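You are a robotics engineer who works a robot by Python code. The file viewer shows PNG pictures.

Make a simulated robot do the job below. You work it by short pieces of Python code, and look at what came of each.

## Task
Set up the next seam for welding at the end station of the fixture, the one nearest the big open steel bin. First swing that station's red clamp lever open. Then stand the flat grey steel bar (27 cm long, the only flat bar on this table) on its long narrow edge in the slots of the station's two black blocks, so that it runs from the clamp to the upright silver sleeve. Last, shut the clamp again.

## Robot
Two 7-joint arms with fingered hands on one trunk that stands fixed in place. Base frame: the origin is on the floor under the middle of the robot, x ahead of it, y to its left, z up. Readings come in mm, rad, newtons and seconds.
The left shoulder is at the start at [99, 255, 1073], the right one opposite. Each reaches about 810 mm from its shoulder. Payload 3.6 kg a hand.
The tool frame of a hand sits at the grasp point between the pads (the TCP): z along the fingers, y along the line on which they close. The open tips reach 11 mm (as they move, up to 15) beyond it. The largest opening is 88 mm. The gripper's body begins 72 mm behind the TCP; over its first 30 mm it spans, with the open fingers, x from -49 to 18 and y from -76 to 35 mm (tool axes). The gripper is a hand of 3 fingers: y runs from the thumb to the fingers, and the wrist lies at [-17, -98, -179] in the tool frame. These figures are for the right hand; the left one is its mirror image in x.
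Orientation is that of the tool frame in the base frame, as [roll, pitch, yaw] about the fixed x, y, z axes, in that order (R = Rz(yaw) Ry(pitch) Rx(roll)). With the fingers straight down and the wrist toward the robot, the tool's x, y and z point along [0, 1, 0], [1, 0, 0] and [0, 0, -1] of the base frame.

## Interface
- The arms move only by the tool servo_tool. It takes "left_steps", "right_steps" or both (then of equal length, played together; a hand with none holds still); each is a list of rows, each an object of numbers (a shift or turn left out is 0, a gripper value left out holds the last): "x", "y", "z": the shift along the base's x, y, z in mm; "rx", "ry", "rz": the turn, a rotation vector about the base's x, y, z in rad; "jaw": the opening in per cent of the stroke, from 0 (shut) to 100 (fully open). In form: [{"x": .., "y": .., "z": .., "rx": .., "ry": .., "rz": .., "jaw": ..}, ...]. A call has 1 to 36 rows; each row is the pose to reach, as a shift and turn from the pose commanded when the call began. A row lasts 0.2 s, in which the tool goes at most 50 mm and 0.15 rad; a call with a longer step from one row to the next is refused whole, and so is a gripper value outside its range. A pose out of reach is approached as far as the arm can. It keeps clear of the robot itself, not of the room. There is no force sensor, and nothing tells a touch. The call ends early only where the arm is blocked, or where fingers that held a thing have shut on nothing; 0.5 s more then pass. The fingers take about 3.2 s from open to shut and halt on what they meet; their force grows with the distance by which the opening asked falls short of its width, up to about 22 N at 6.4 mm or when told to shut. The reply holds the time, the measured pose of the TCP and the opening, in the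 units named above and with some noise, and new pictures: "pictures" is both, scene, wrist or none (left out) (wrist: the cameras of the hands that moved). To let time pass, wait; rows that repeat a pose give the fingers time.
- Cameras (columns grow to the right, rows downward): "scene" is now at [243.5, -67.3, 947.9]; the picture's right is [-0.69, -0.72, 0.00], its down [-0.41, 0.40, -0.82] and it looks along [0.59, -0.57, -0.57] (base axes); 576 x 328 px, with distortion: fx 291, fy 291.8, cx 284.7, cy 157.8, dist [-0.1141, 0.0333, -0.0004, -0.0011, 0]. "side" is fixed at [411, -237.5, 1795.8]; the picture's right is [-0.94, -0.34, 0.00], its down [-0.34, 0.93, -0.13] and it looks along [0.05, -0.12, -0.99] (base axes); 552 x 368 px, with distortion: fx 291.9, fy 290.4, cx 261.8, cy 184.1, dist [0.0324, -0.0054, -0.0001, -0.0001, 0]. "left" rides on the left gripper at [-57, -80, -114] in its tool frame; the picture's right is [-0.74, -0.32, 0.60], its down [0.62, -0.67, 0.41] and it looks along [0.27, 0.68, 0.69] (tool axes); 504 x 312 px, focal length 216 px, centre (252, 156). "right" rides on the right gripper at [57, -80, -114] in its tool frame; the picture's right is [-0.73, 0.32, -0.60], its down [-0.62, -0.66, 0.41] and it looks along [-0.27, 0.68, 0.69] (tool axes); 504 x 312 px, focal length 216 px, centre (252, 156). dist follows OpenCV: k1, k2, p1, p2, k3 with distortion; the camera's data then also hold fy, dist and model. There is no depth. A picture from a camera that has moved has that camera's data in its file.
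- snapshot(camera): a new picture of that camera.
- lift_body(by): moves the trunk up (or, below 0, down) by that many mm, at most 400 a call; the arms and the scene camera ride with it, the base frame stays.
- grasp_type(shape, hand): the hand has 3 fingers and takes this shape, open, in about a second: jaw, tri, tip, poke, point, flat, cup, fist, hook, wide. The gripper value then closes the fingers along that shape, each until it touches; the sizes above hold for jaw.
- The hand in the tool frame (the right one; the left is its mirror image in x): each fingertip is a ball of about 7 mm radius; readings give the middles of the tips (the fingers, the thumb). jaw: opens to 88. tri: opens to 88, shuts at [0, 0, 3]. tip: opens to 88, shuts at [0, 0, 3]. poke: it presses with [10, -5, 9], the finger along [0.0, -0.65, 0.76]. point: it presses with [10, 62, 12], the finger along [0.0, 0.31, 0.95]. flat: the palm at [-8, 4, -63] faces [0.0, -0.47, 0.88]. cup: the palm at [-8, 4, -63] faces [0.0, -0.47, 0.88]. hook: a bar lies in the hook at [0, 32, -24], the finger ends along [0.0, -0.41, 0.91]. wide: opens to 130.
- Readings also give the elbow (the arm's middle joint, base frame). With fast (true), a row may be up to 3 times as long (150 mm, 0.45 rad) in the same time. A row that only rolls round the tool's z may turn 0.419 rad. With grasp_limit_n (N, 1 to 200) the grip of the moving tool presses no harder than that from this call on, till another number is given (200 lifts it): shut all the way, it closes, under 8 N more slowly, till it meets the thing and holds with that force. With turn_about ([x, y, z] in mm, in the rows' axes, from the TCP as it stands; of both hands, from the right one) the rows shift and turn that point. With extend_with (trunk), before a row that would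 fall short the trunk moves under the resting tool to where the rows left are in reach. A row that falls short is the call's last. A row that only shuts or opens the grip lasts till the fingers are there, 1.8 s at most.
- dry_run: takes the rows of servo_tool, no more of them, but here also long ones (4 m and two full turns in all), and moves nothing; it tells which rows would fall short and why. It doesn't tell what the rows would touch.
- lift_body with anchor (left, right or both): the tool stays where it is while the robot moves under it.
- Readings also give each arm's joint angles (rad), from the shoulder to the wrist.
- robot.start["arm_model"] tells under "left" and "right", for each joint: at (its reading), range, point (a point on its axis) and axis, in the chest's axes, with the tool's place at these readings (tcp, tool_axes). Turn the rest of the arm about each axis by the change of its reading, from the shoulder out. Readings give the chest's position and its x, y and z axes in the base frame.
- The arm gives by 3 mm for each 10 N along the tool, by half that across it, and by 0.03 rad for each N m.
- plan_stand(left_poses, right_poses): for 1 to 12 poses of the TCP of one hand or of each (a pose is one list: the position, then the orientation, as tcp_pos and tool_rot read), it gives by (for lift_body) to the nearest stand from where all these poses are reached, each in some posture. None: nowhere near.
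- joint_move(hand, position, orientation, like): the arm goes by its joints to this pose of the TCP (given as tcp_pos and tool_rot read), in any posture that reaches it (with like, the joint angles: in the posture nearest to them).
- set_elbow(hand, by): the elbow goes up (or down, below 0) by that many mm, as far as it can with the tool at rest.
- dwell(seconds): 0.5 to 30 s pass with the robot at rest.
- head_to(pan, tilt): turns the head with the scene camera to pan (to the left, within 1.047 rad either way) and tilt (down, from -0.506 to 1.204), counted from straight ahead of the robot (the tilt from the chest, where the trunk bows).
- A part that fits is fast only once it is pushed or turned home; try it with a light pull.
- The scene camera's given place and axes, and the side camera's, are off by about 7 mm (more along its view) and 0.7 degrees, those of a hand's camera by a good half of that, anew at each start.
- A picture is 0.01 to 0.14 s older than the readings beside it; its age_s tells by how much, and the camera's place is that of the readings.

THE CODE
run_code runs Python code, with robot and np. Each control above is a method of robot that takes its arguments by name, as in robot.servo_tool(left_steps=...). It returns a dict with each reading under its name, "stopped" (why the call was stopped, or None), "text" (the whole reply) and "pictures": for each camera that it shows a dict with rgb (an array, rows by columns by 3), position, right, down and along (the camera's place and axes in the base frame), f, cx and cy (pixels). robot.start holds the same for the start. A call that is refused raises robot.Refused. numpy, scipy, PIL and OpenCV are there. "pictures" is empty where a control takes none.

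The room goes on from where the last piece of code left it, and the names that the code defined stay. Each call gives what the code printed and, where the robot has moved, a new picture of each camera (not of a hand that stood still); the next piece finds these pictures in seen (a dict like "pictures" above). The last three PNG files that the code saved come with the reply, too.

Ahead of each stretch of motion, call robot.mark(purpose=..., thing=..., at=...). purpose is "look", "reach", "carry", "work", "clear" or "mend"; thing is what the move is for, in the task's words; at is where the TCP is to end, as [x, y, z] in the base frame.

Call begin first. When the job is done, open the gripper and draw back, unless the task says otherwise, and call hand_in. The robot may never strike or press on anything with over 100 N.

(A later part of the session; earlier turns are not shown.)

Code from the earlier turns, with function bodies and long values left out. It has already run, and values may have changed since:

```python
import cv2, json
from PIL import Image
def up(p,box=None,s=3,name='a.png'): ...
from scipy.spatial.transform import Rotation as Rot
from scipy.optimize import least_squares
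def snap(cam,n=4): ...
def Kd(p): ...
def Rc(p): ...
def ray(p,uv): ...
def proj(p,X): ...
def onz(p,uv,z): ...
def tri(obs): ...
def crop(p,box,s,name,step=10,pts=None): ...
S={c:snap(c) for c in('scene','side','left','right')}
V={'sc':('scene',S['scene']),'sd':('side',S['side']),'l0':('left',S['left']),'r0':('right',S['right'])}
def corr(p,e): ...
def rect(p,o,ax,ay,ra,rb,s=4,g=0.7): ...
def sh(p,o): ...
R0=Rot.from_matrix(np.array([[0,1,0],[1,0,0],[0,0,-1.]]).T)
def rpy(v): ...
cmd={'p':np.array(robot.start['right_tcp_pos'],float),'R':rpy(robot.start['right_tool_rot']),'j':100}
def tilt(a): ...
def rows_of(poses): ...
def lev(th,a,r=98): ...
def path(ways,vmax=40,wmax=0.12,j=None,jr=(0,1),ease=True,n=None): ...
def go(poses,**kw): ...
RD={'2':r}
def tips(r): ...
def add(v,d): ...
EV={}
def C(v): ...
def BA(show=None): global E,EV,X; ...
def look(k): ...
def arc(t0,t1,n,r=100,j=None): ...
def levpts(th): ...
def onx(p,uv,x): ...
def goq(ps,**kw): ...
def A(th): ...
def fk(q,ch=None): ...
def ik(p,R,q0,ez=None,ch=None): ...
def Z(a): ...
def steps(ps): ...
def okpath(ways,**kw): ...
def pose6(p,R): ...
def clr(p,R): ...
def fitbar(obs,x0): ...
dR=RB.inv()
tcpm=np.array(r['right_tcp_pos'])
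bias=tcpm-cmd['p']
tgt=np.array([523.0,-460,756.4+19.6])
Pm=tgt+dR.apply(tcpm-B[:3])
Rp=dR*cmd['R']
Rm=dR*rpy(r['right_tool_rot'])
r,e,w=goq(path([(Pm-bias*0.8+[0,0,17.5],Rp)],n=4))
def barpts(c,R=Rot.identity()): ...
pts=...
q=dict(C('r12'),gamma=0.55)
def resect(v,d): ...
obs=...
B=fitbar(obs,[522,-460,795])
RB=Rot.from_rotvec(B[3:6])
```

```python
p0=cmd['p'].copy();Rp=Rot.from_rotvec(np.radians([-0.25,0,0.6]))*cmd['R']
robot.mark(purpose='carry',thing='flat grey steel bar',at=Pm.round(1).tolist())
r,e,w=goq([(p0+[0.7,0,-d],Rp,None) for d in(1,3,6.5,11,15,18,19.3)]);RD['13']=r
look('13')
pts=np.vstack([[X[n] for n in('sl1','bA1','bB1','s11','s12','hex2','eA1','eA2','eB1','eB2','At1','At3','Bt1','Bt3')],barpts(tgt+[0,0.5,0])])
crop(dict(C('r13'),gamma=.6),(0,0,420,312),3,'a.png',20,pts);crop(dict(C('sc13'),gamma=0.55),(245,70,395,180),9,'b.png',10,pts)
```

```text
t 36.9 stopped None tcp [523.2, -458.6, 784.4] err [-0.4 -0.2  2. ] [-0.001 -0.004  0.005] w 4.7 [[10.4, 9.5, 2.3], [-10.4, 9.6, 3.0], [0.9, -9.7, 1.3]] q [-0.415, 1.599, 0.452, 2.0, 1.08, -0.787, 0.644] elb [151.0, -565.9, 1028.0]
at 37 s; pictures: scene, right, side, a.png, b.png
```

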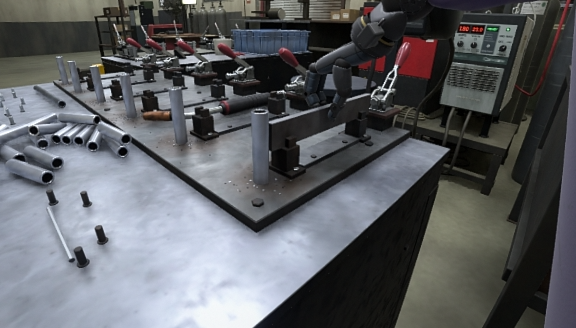

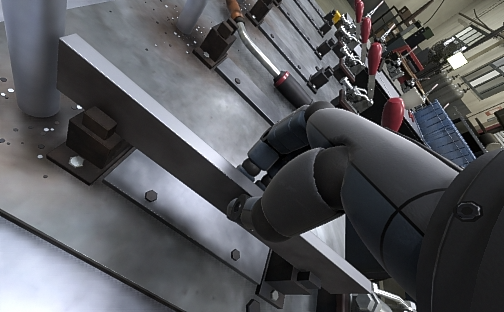

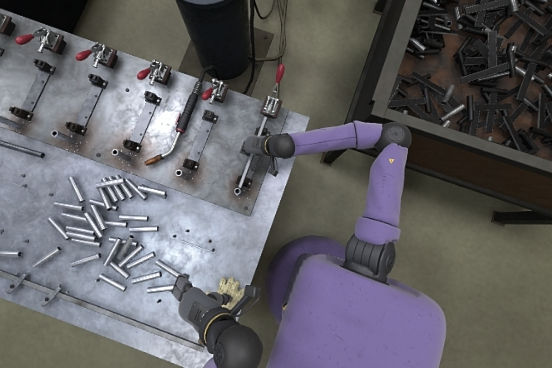

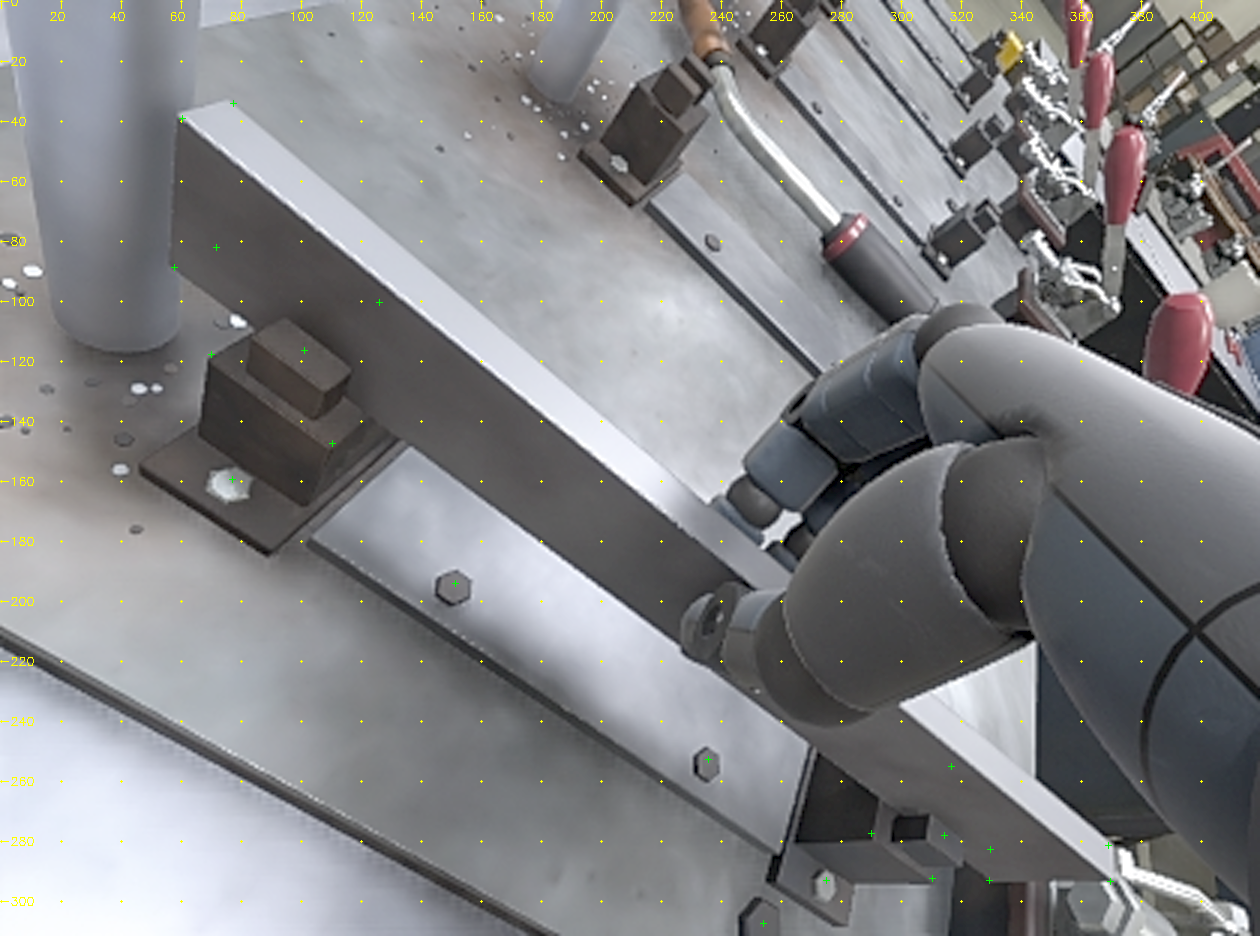

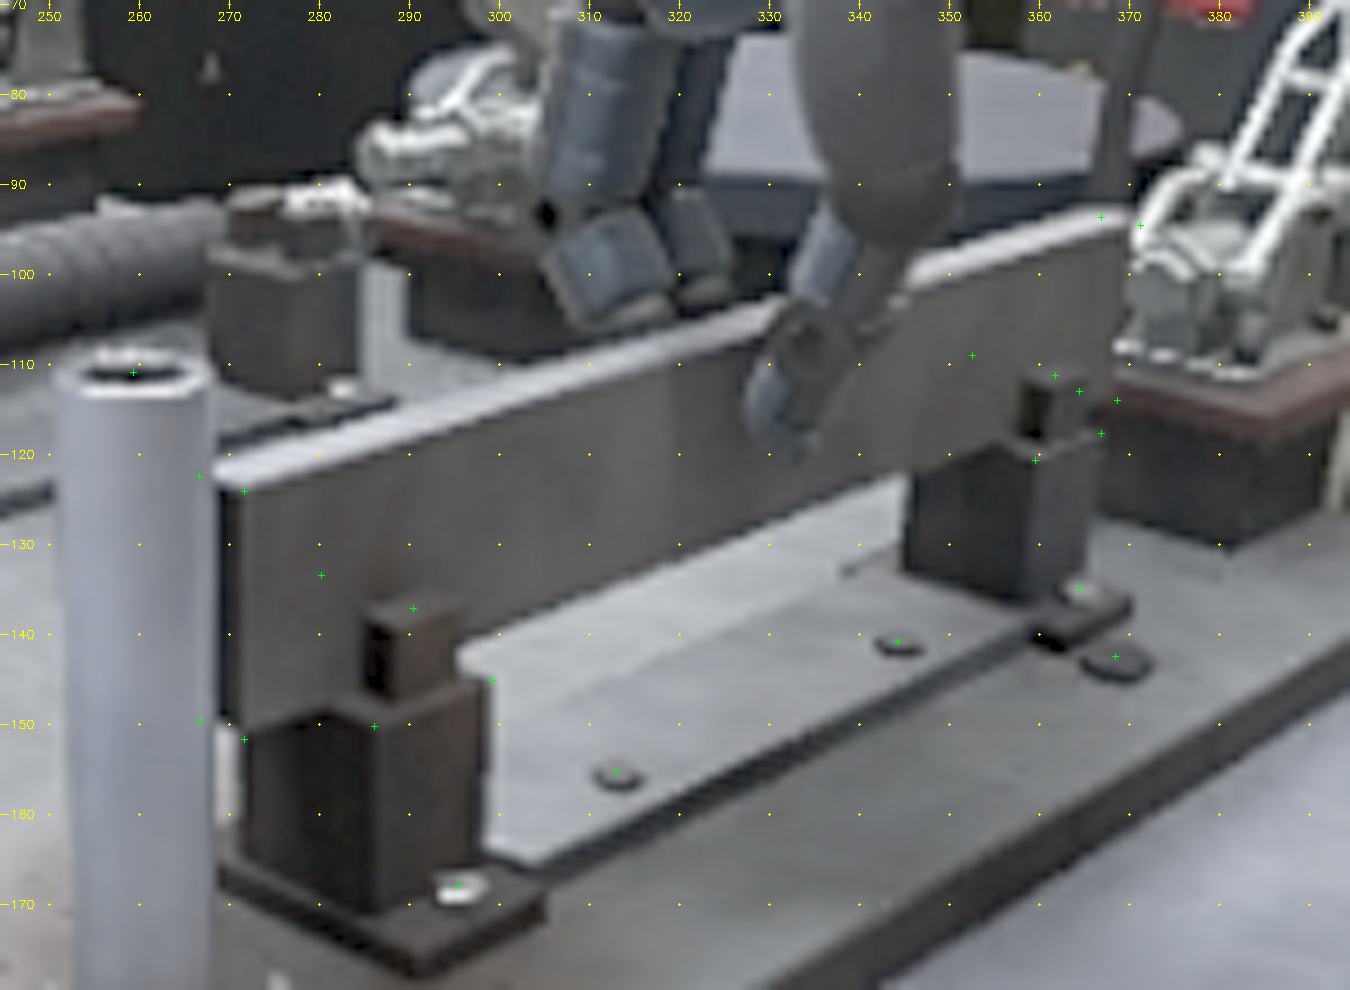

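```python
PIV=np.array([522.7,-668,792.7])
g2,Rg2=lev(129,7,100)
ways=[(cmd['p']+[0,-3,42],R0),(np.array([522.7,-560,872.]),tilt(4)),(np.array([522.7,-685,890.]),tilt(7)),(g2,Rg2)]
ps=okpath(ways,vmax=32)
t=robot.dry_run(right_steps=rows_of(ps+arc(129,33,12)))['text'];print(t)
robot.mark(purpose='clear',thing='flat grey steel bar',at=(cmd['p']+[0,-3,42]).round(1).tolist())
r,e,w=goq([(cmd['p'],cmd['R'],54)])
if t.startswith('every') and r['right_gripper_width']>35:
    robot.mark(purpose='reach',thing='red clamp lever',at=g2.round(1).tolist())
    r,e,w=goq(ps)
RD['14']=r;look('14')
pts=np.vstack([levpts(129),X['pin'],tips(r),barpts(tgt+[0,0.5,0])])
crop(C('r14'),(0,40,340,312),4,'a.png',20,pts);crop(dict(C('sc14'),gamma=0.6),(245,10,445,180),7,'b.png',10,pts)
```

```text
14 (np.float64(35.866895631640205), 0.024640611054043738)
every row is in reach
right fingertips at the last pose, as now bent (base frame): [[531.0, -576.0, 842.0], [531.0, -592.0, 853.0], [512.0, -582.0, 848.0]]
t 38.2 stopped None tcp [524.2, -457.5, 783.3] err [0.6 0.9 0.9] [-0.001 -0.004  0.003] w 46.0 [[9.8, 31.5, 2.8], [-10.4, 31.3, 3.1], [-0.1, -32.6, 2.8]] q [-0.421, 1.604, 0.447, 1.998, 1.077, -0.777, 0.651] elb [152.7, -564.7, 1030.2]
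t 41.8 stopped None tcp [521.3, -729.9, 872.3] err [-1.4  0.7 -1.1] [ 0.001 -0.002  0.006] w 46.8 [[9.8, 31.5, 2.8], [-10.4, 31.3, 3.1], [-0.1, -32.6, 2.8]] q [-0.496, 1.737, 0.635, 0.965, 2.005, -0.927, -0.641] elb [180.7, -558.8, 1060.7]
at 42 s; pictures: scene, right, side, a.png, b.png
```

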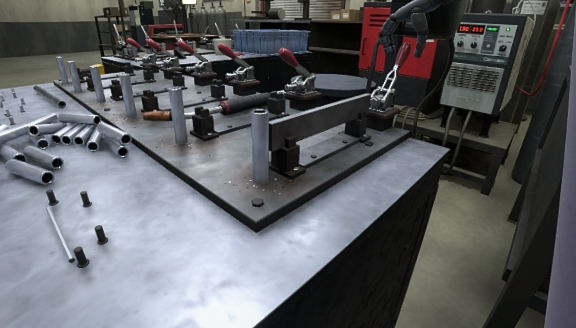

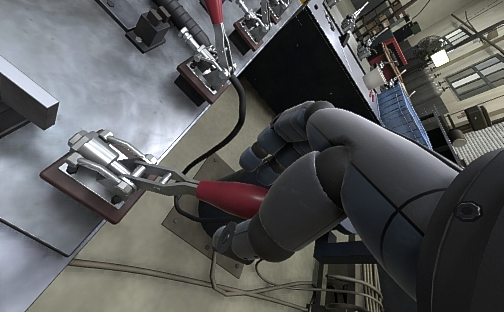

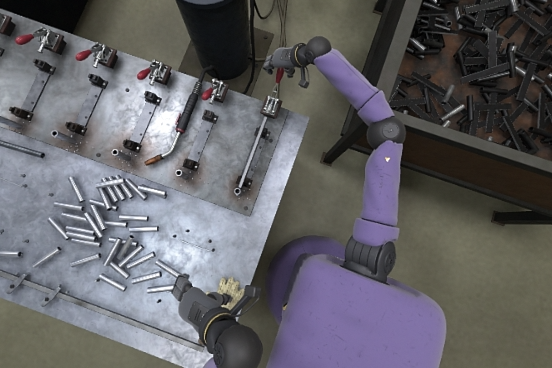

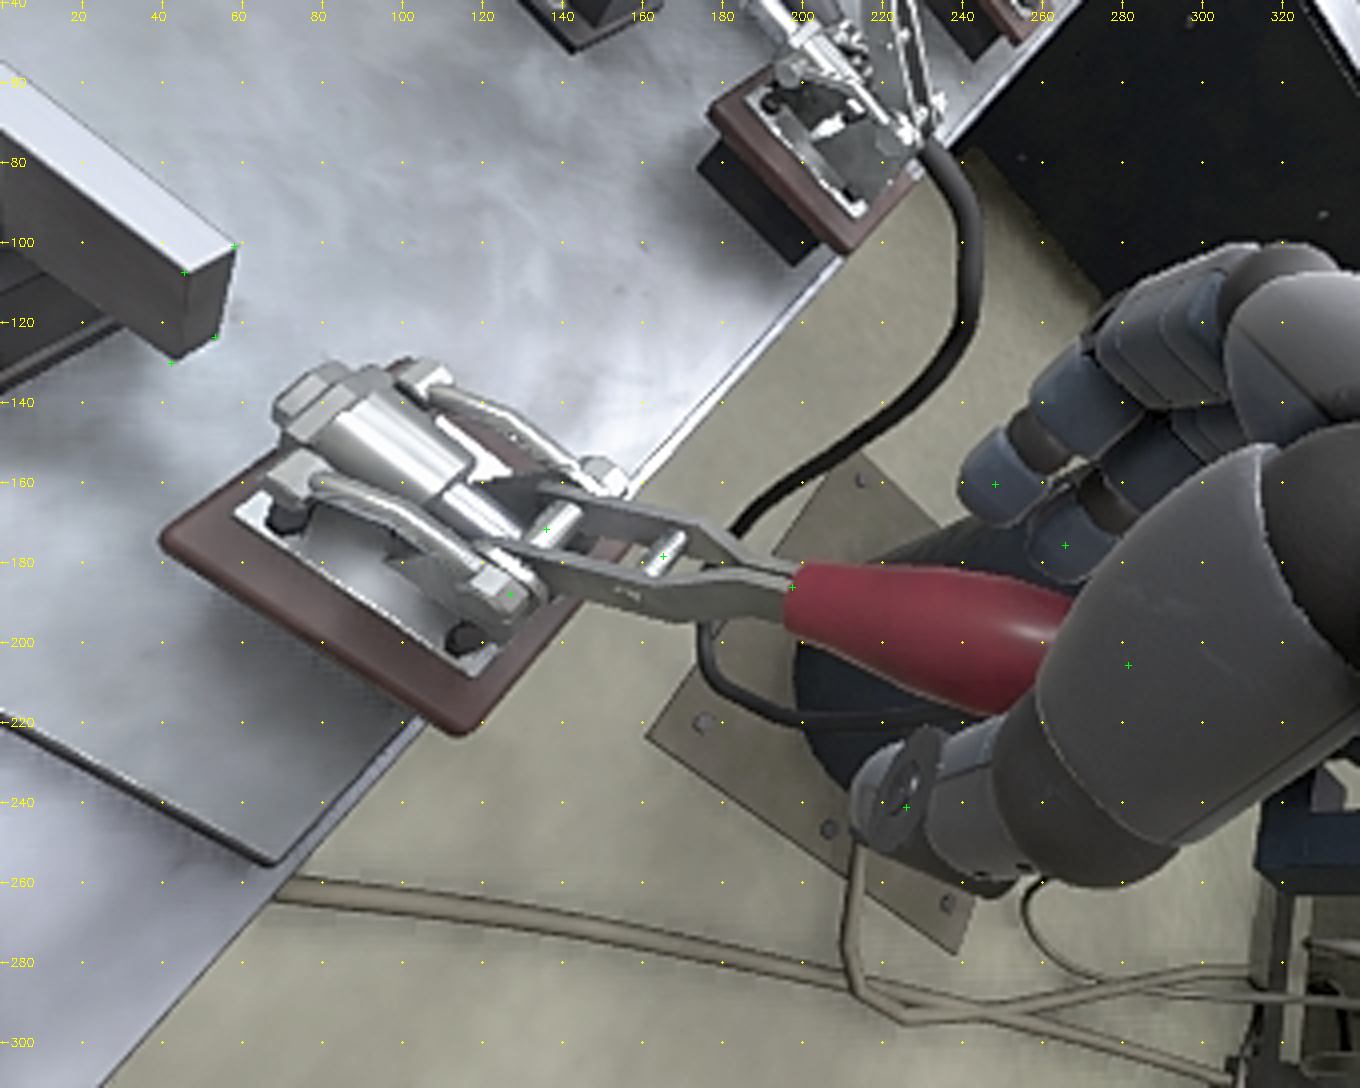

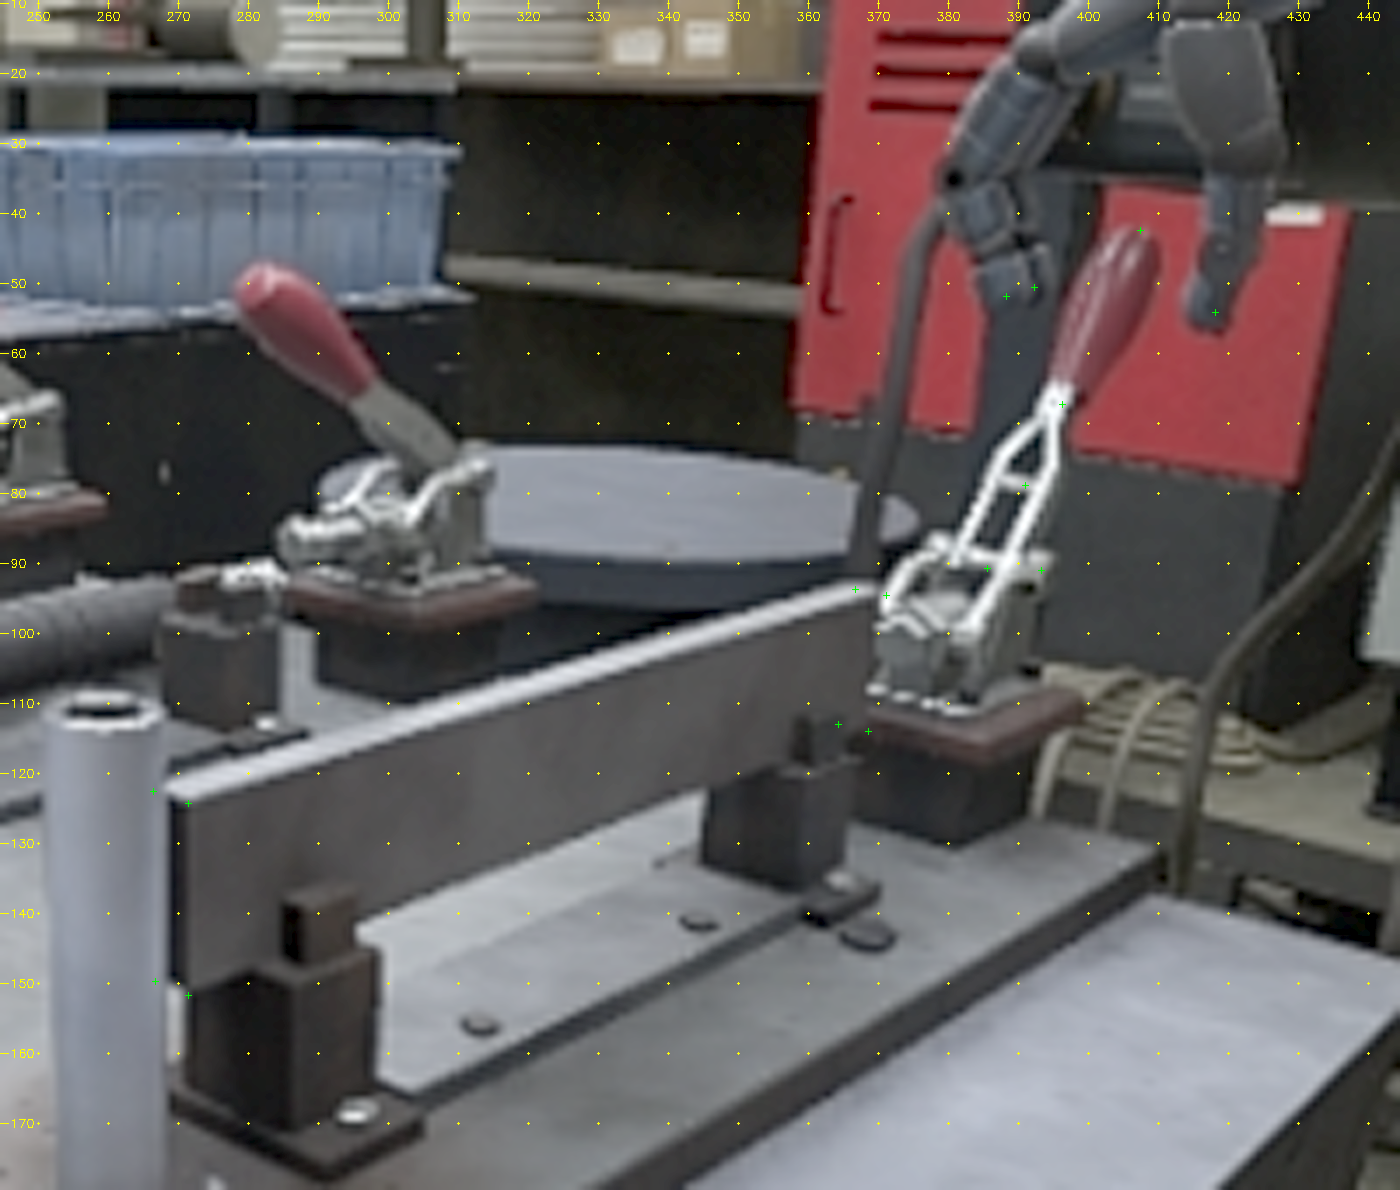

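```python
g2,Rg2=lev(130,7,100)
robot.mark(purpose='reach',thing='red clamp lever',at=g2.round(1).tolist())
r,e,w=goq([(g2,Rg2,48),(g2,Rg2,0)])
if 10<r['right_gripper_width']<24:
    robot.mark(purpose='work',thing='red clamp lever (swing shut)',at=lev(34.5,35,100)[0].round(1).tolist())
    r,e,w=goq([lev(t,A(t),100)+(None,) for t in(128,123,116,108,100,92,84,76,69,62,56,50,45,41,38,35.8,34.5)])
RD['15']=r;look('15')
pts=np.vstack([X['tip'],X['plg'],X['pin'],tips(r),barpts(tgt+[0,5,0])])
crop(C('r15'),(60,80,380,312),4,'a.png',20,pts);crop(dict(C('sc15'),gamma=0.6),(245,10,445,180),7,'b.png',10,pts)
```

```text
t 44.7 stopped None tcp [523.0, -730.8, 871.1] err [ 0.3  1.1 -1.2] [0.005 0.001 0.007] w 13.9 [[10.6, 13.6, 3.9], [-9.7, 14.1, 4.4], [1.1, -16.0, 3.4]] q [-0.511, 1.744, 0.639, 0.949, 2.026, -0.923, -0.658] elb [181.6, -558.7, 1063.2]
t 48.5 stopped None tcp [522.3, -583.1, 853.0] err [-0.4  0.8  1.2] [-0.008 -0.004  0.012] w 12.3 [[9.8, 12.0, 2.6], [-9.7, 12.2, 3.0], [2.7, -16.1, 2.1]] q [-0.293, 1.529, 0.529, 1.955, 0.742, -1.143, 0.321] elb [140.1, -566.3, 1016.9]
at 48 s; pictures: scene, right, side, a.png, b.png
```

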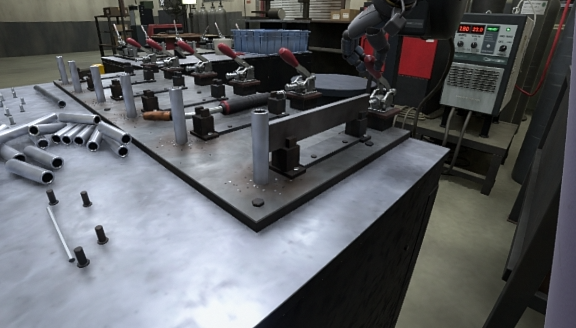

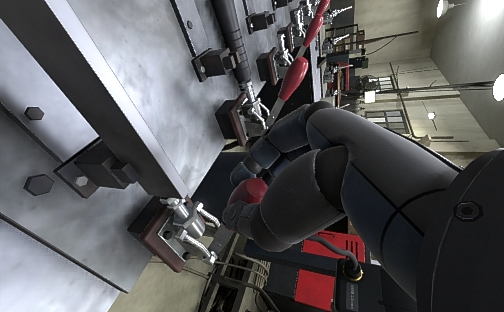

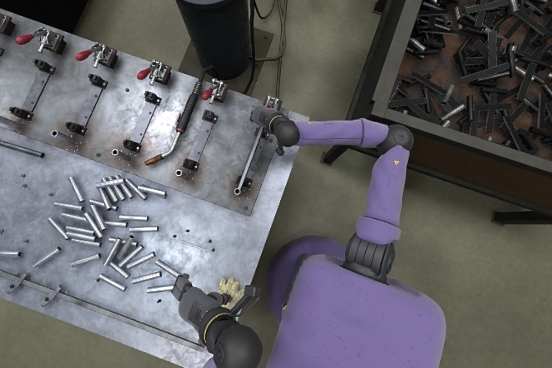

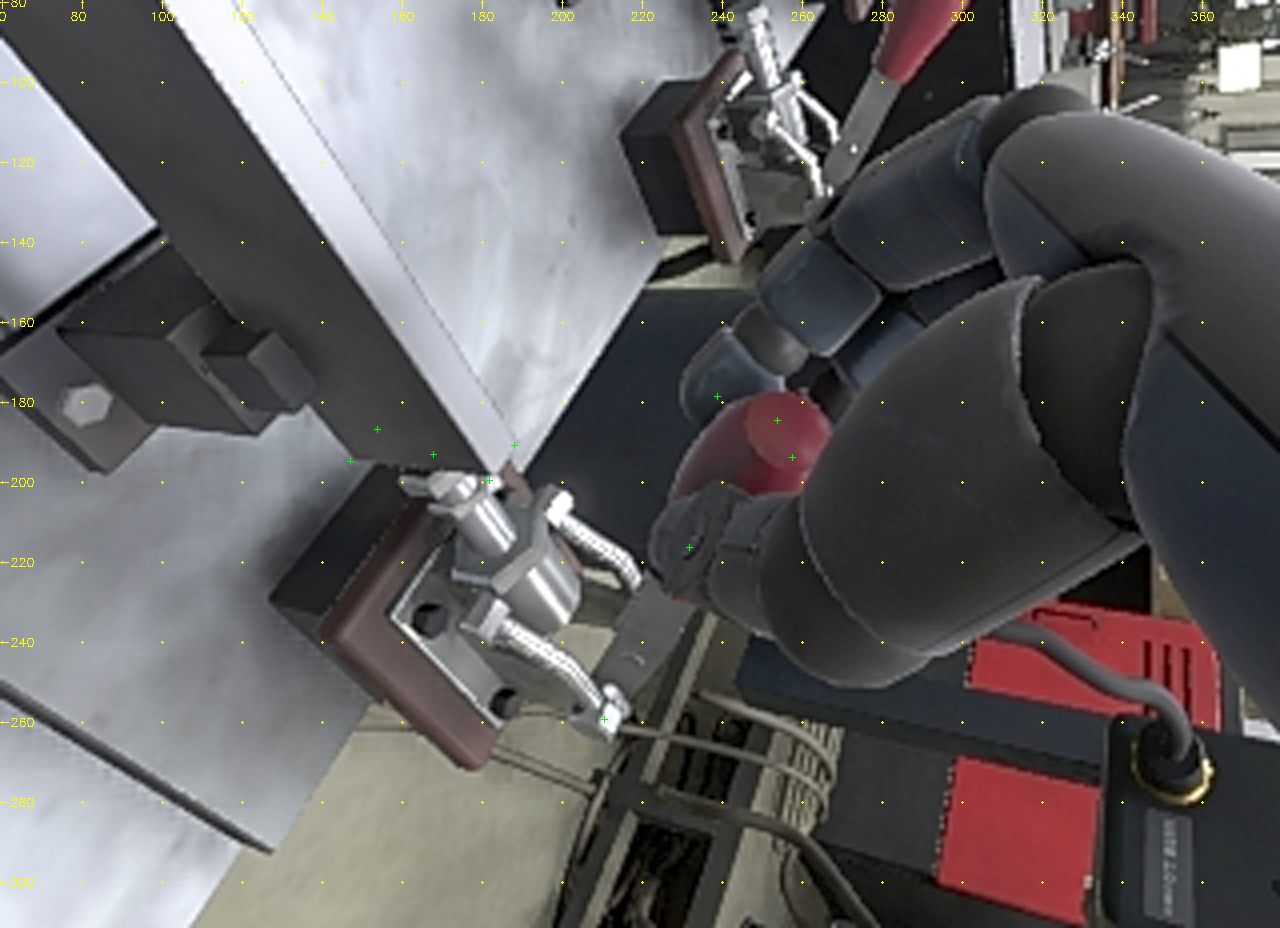

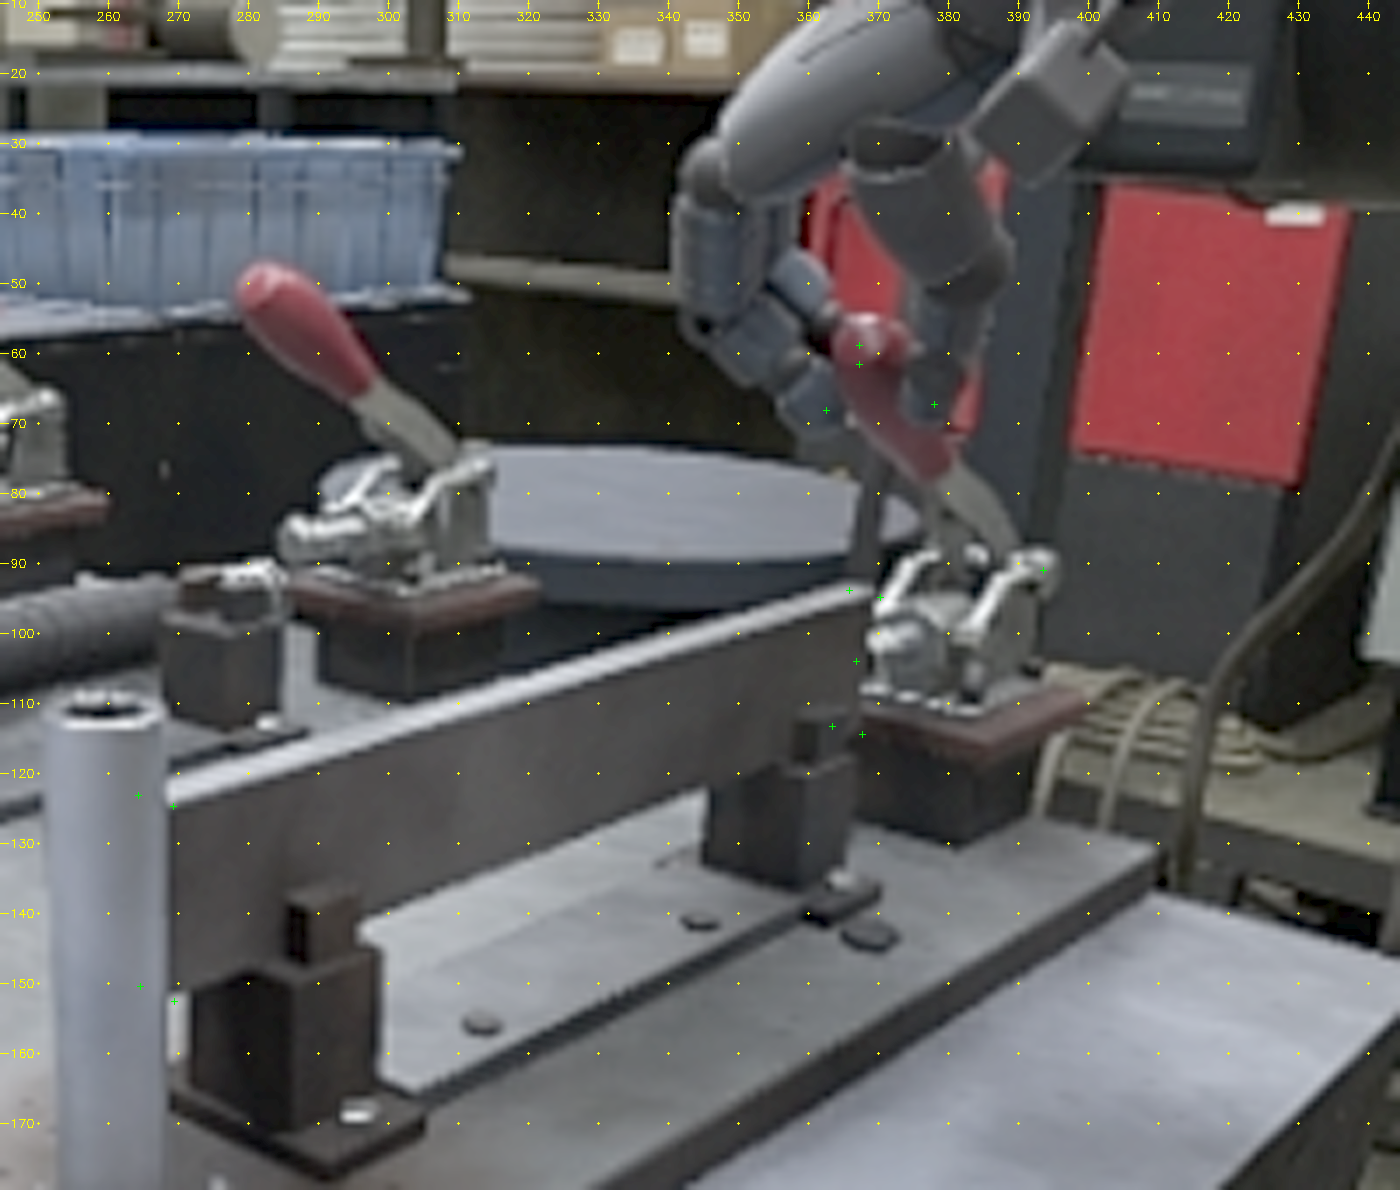

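```python
ph,Rh=lev(32.7,35,100)
robot.mark(purpose='work',thing='red clamp lever (press home)',at=ph.round(1).tolist())
r,e,w=goq([(ph,Rh,None)])
V['r16']=('right',snap('right',2))
end=np.array([455,-505,985.])
robot.mark(purpose='clear',thing='red clamp lever',at=end.tolist())
ps=okpath([(ph-60*Rh.apply([0,0,1]),Rh),(end,tilt(20))],vmax=32)
r,e,w=goq([(ph,Rh,56)]+[(p,R,float(np.interp(i,[0,len(ps)-1],[60,100]))) for i,(p,R,_) in enumerate(ps)])
RD['17']=r;look('17')
pts=np.vstack([X['tip'],X['plg'],X['pin'],X['bB1'],X['bA1'],X['sl1'],barpts(tgt+[0,5.5,0])])
crop(C('r17'),(40,40,300,312),4,'a.png',20,pts);crop(dict(C('sc17'),gamma=0.6),(245,10,445,180),7,'b.png',10,pts)
a=cv2.resize(S['side']['rgb'][60:330,100:320],None,fx=3.5,fy=3.5,interpolation=cv2.INTER_CUBIC);b=cv2.resize(V['sd17'][1]['rgb'][60:330,100:320],None,fx=3.5,fy=3.5,interpolation=cv2.INTER_CUBIC)
Image.fromarray(np.hstack([a,b])).save('c.png')
```

```text
t 48.9 stopped None tcp [523.4, -581.6, 851.9] err [0.7 0.5 2.7] [-0.009 -0.005  0.008] w 12.3 [[9.8, 12.0, 2.6], [-9.7, 12.2, 3.0], [2.7, -16.1, 2.1]] q [-0.297, 1.532, 0.524, 1.958, 0.733, -1.141, 0.337] elb [139.7, -565.7, 1014.1]
8 (np.float64(30.699048128266345), 0.08019678418286351)
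t 52.9 stopped None tcp [454.7, -505.8, 984.0] err [-0.3 -0.8 -1. ] [-0.002  0.002  0.008] w 88.0 [[9.5, 51.3, 3.9], [-9.9, 52.1, 3.7], [-0.1, -51.5, 1.4]] q [0.038, 1.45, 0.796, 2.143, 1.208, -1.653, 0.258] elb [137.2, -568.7, 1004.7]
at 53 s; pictures: scene, right, side, a.png, b.png, c.png
```

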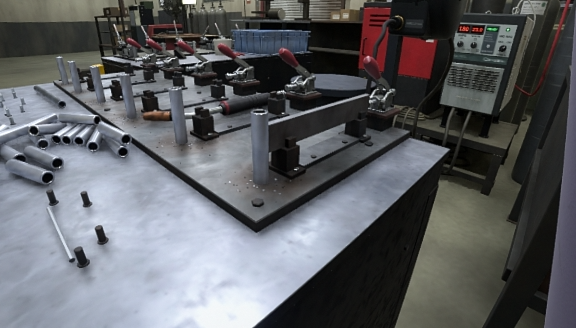

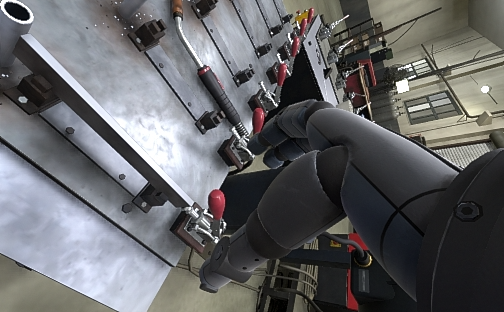

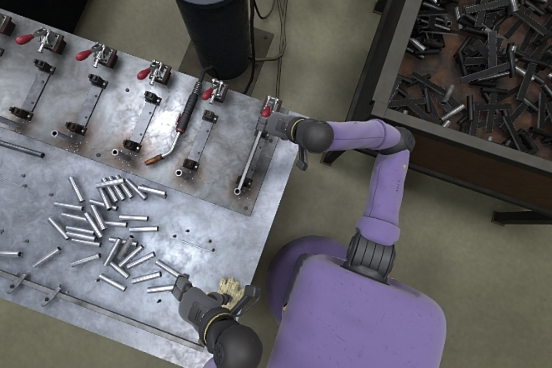

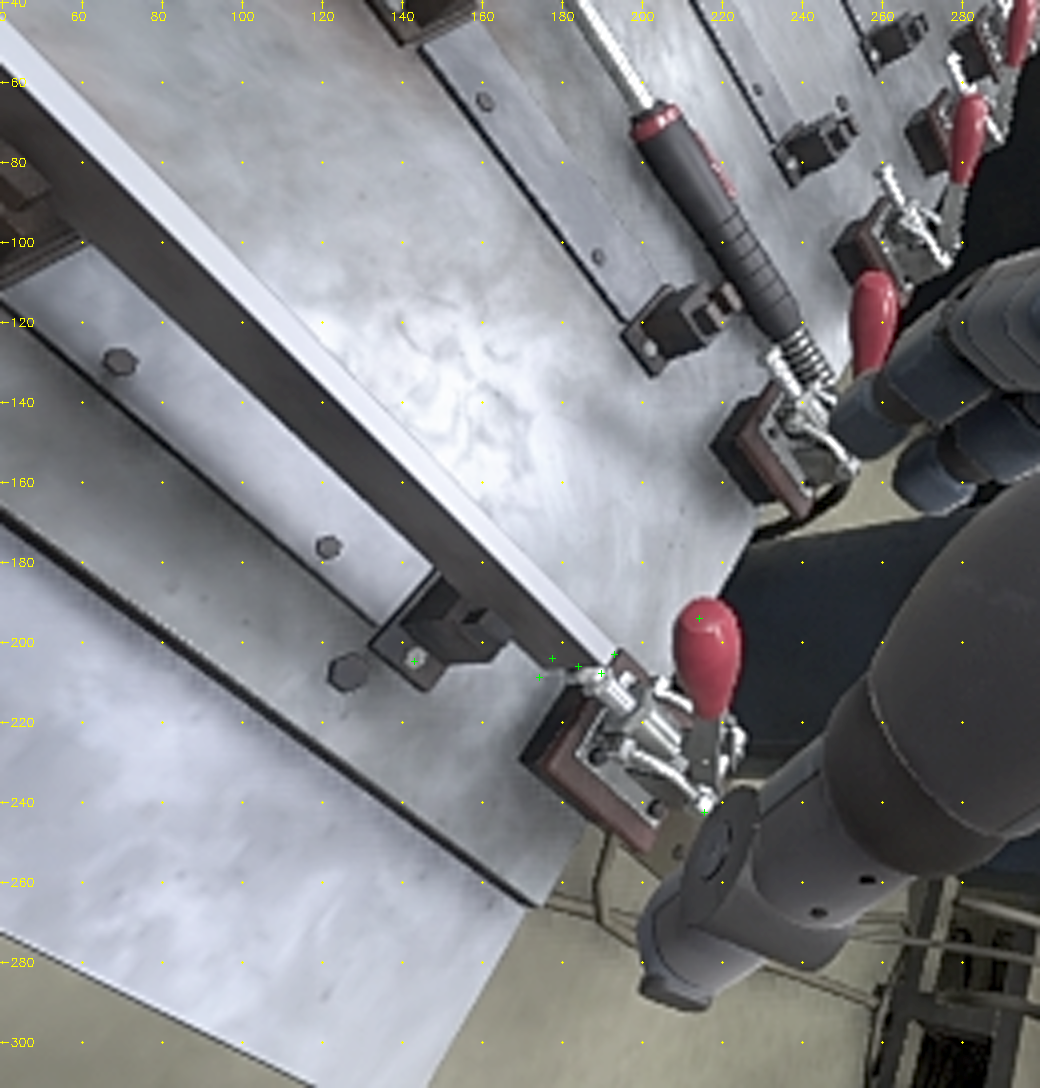

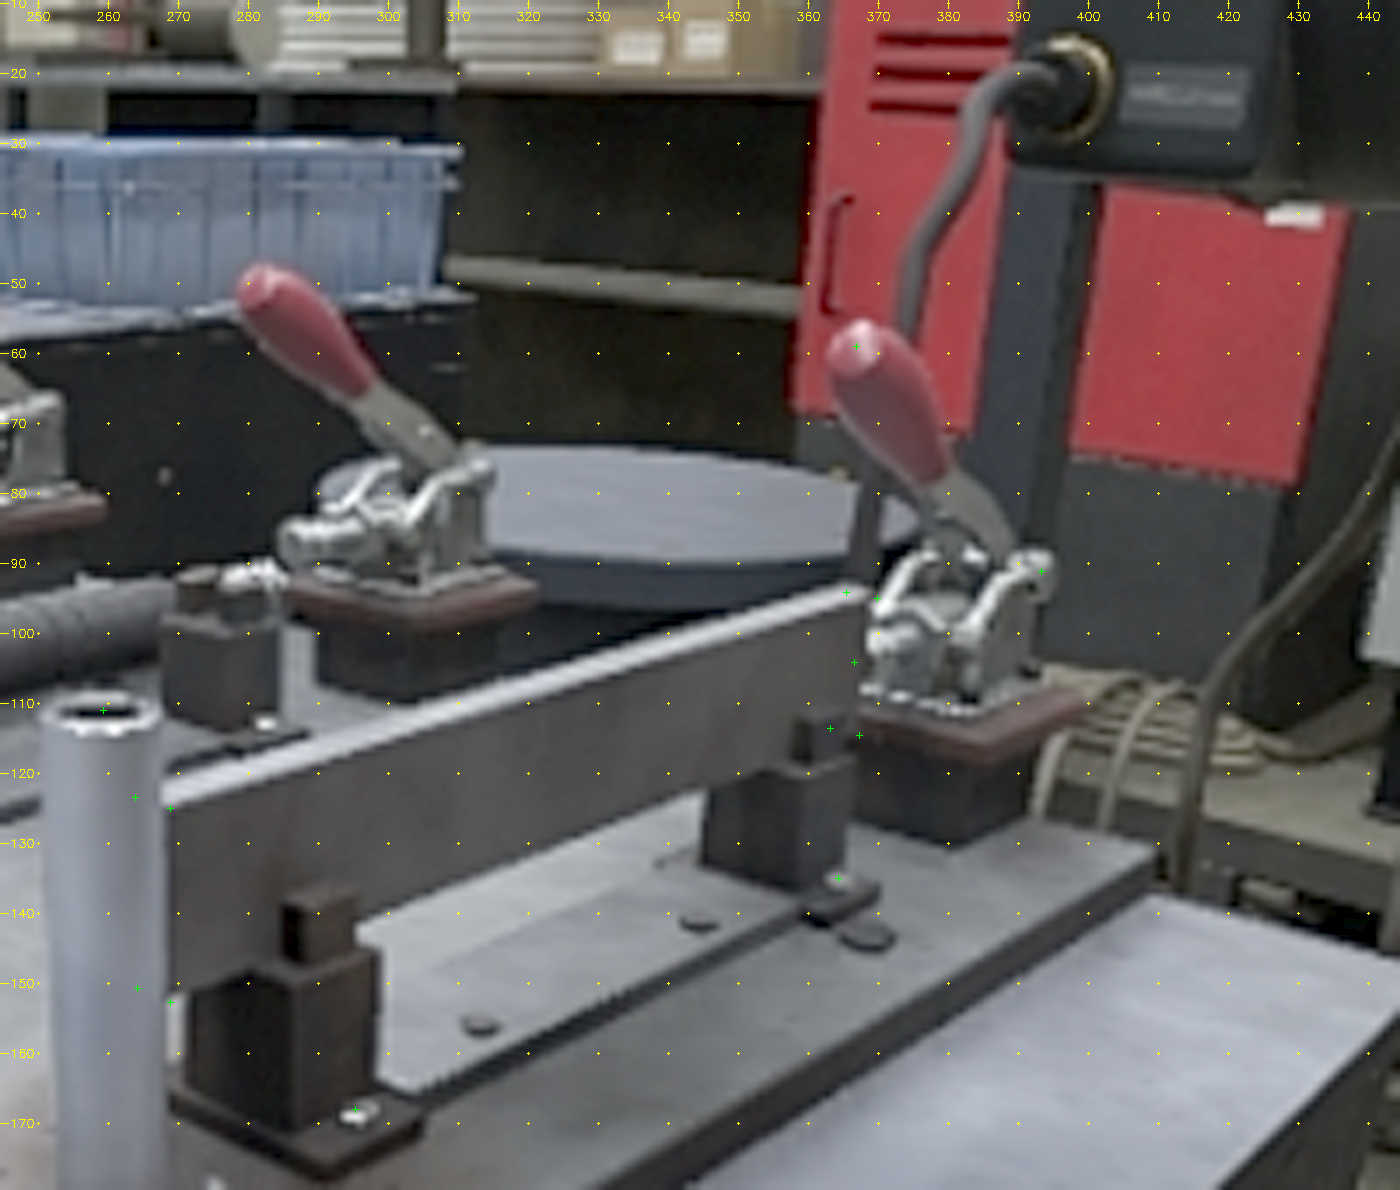

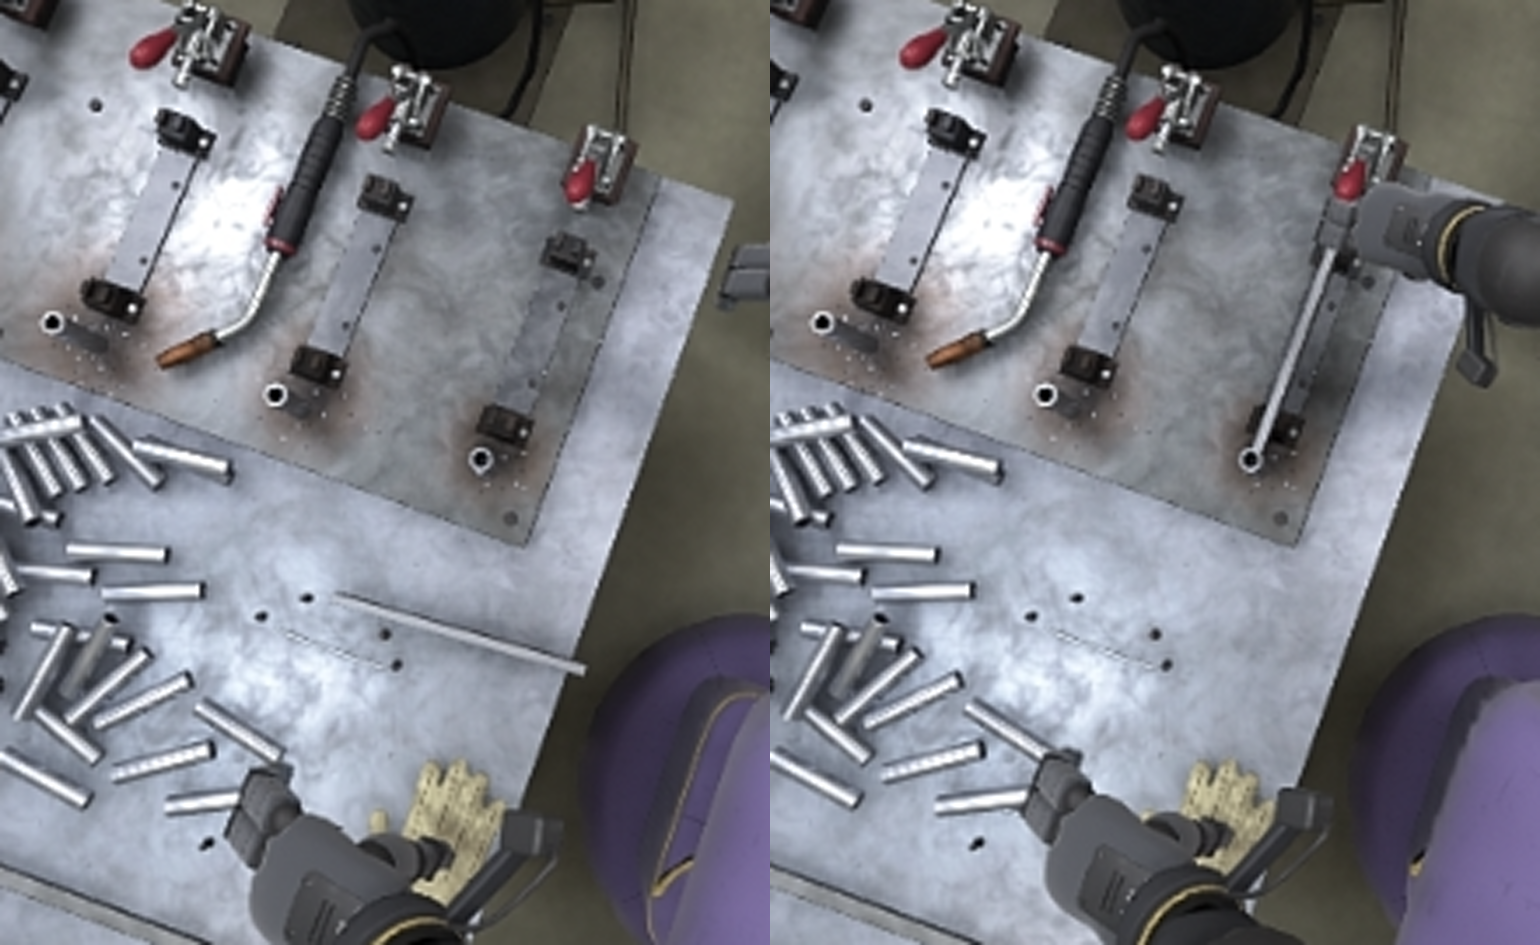

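```python
def redc(im):
    a=im[100:122,256:274].astype(float);w=np.clip(a[...,0]-a[...,1]-25,0,None);v,u=np.mgrid[100:122,256:274]
    return (w*u).sum()/w.sum(),(w*v).sum()/w.sum()
print(redc(S['side']['rgb']),redc(snap('side')['rgb']))
for t in(35,36,38): print(t,proj(C('sd'),PIV+98*np.array([0,np.cos(np.radians(t)),np.sin(np.radians(t))])))
crop(dict(C('r17'),gamma=.6),(0,0,110,130),8,'a.png',20)
```

```text
(np.float64(265.2867346938776), np.float64(111.89455782312925)) (np.float64(265.36471009305654), np.float64(111.68897637795276))
35 [[265.36975988 112.57393108]]
36 [[265.47539163 112.15389803]]
38 [[265.69457267 111.29708168]]
at 53 s; pictures: a.png
```

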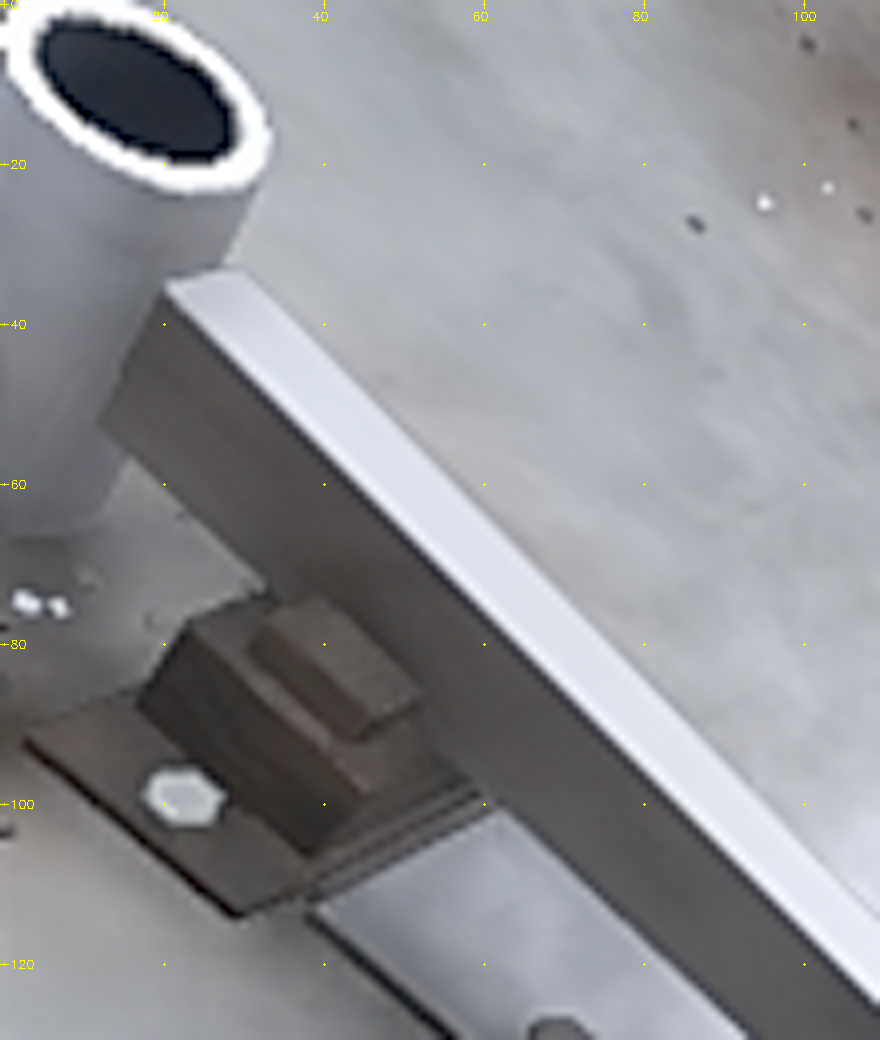

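Request:
hand_in()

```text
Handed in.
```

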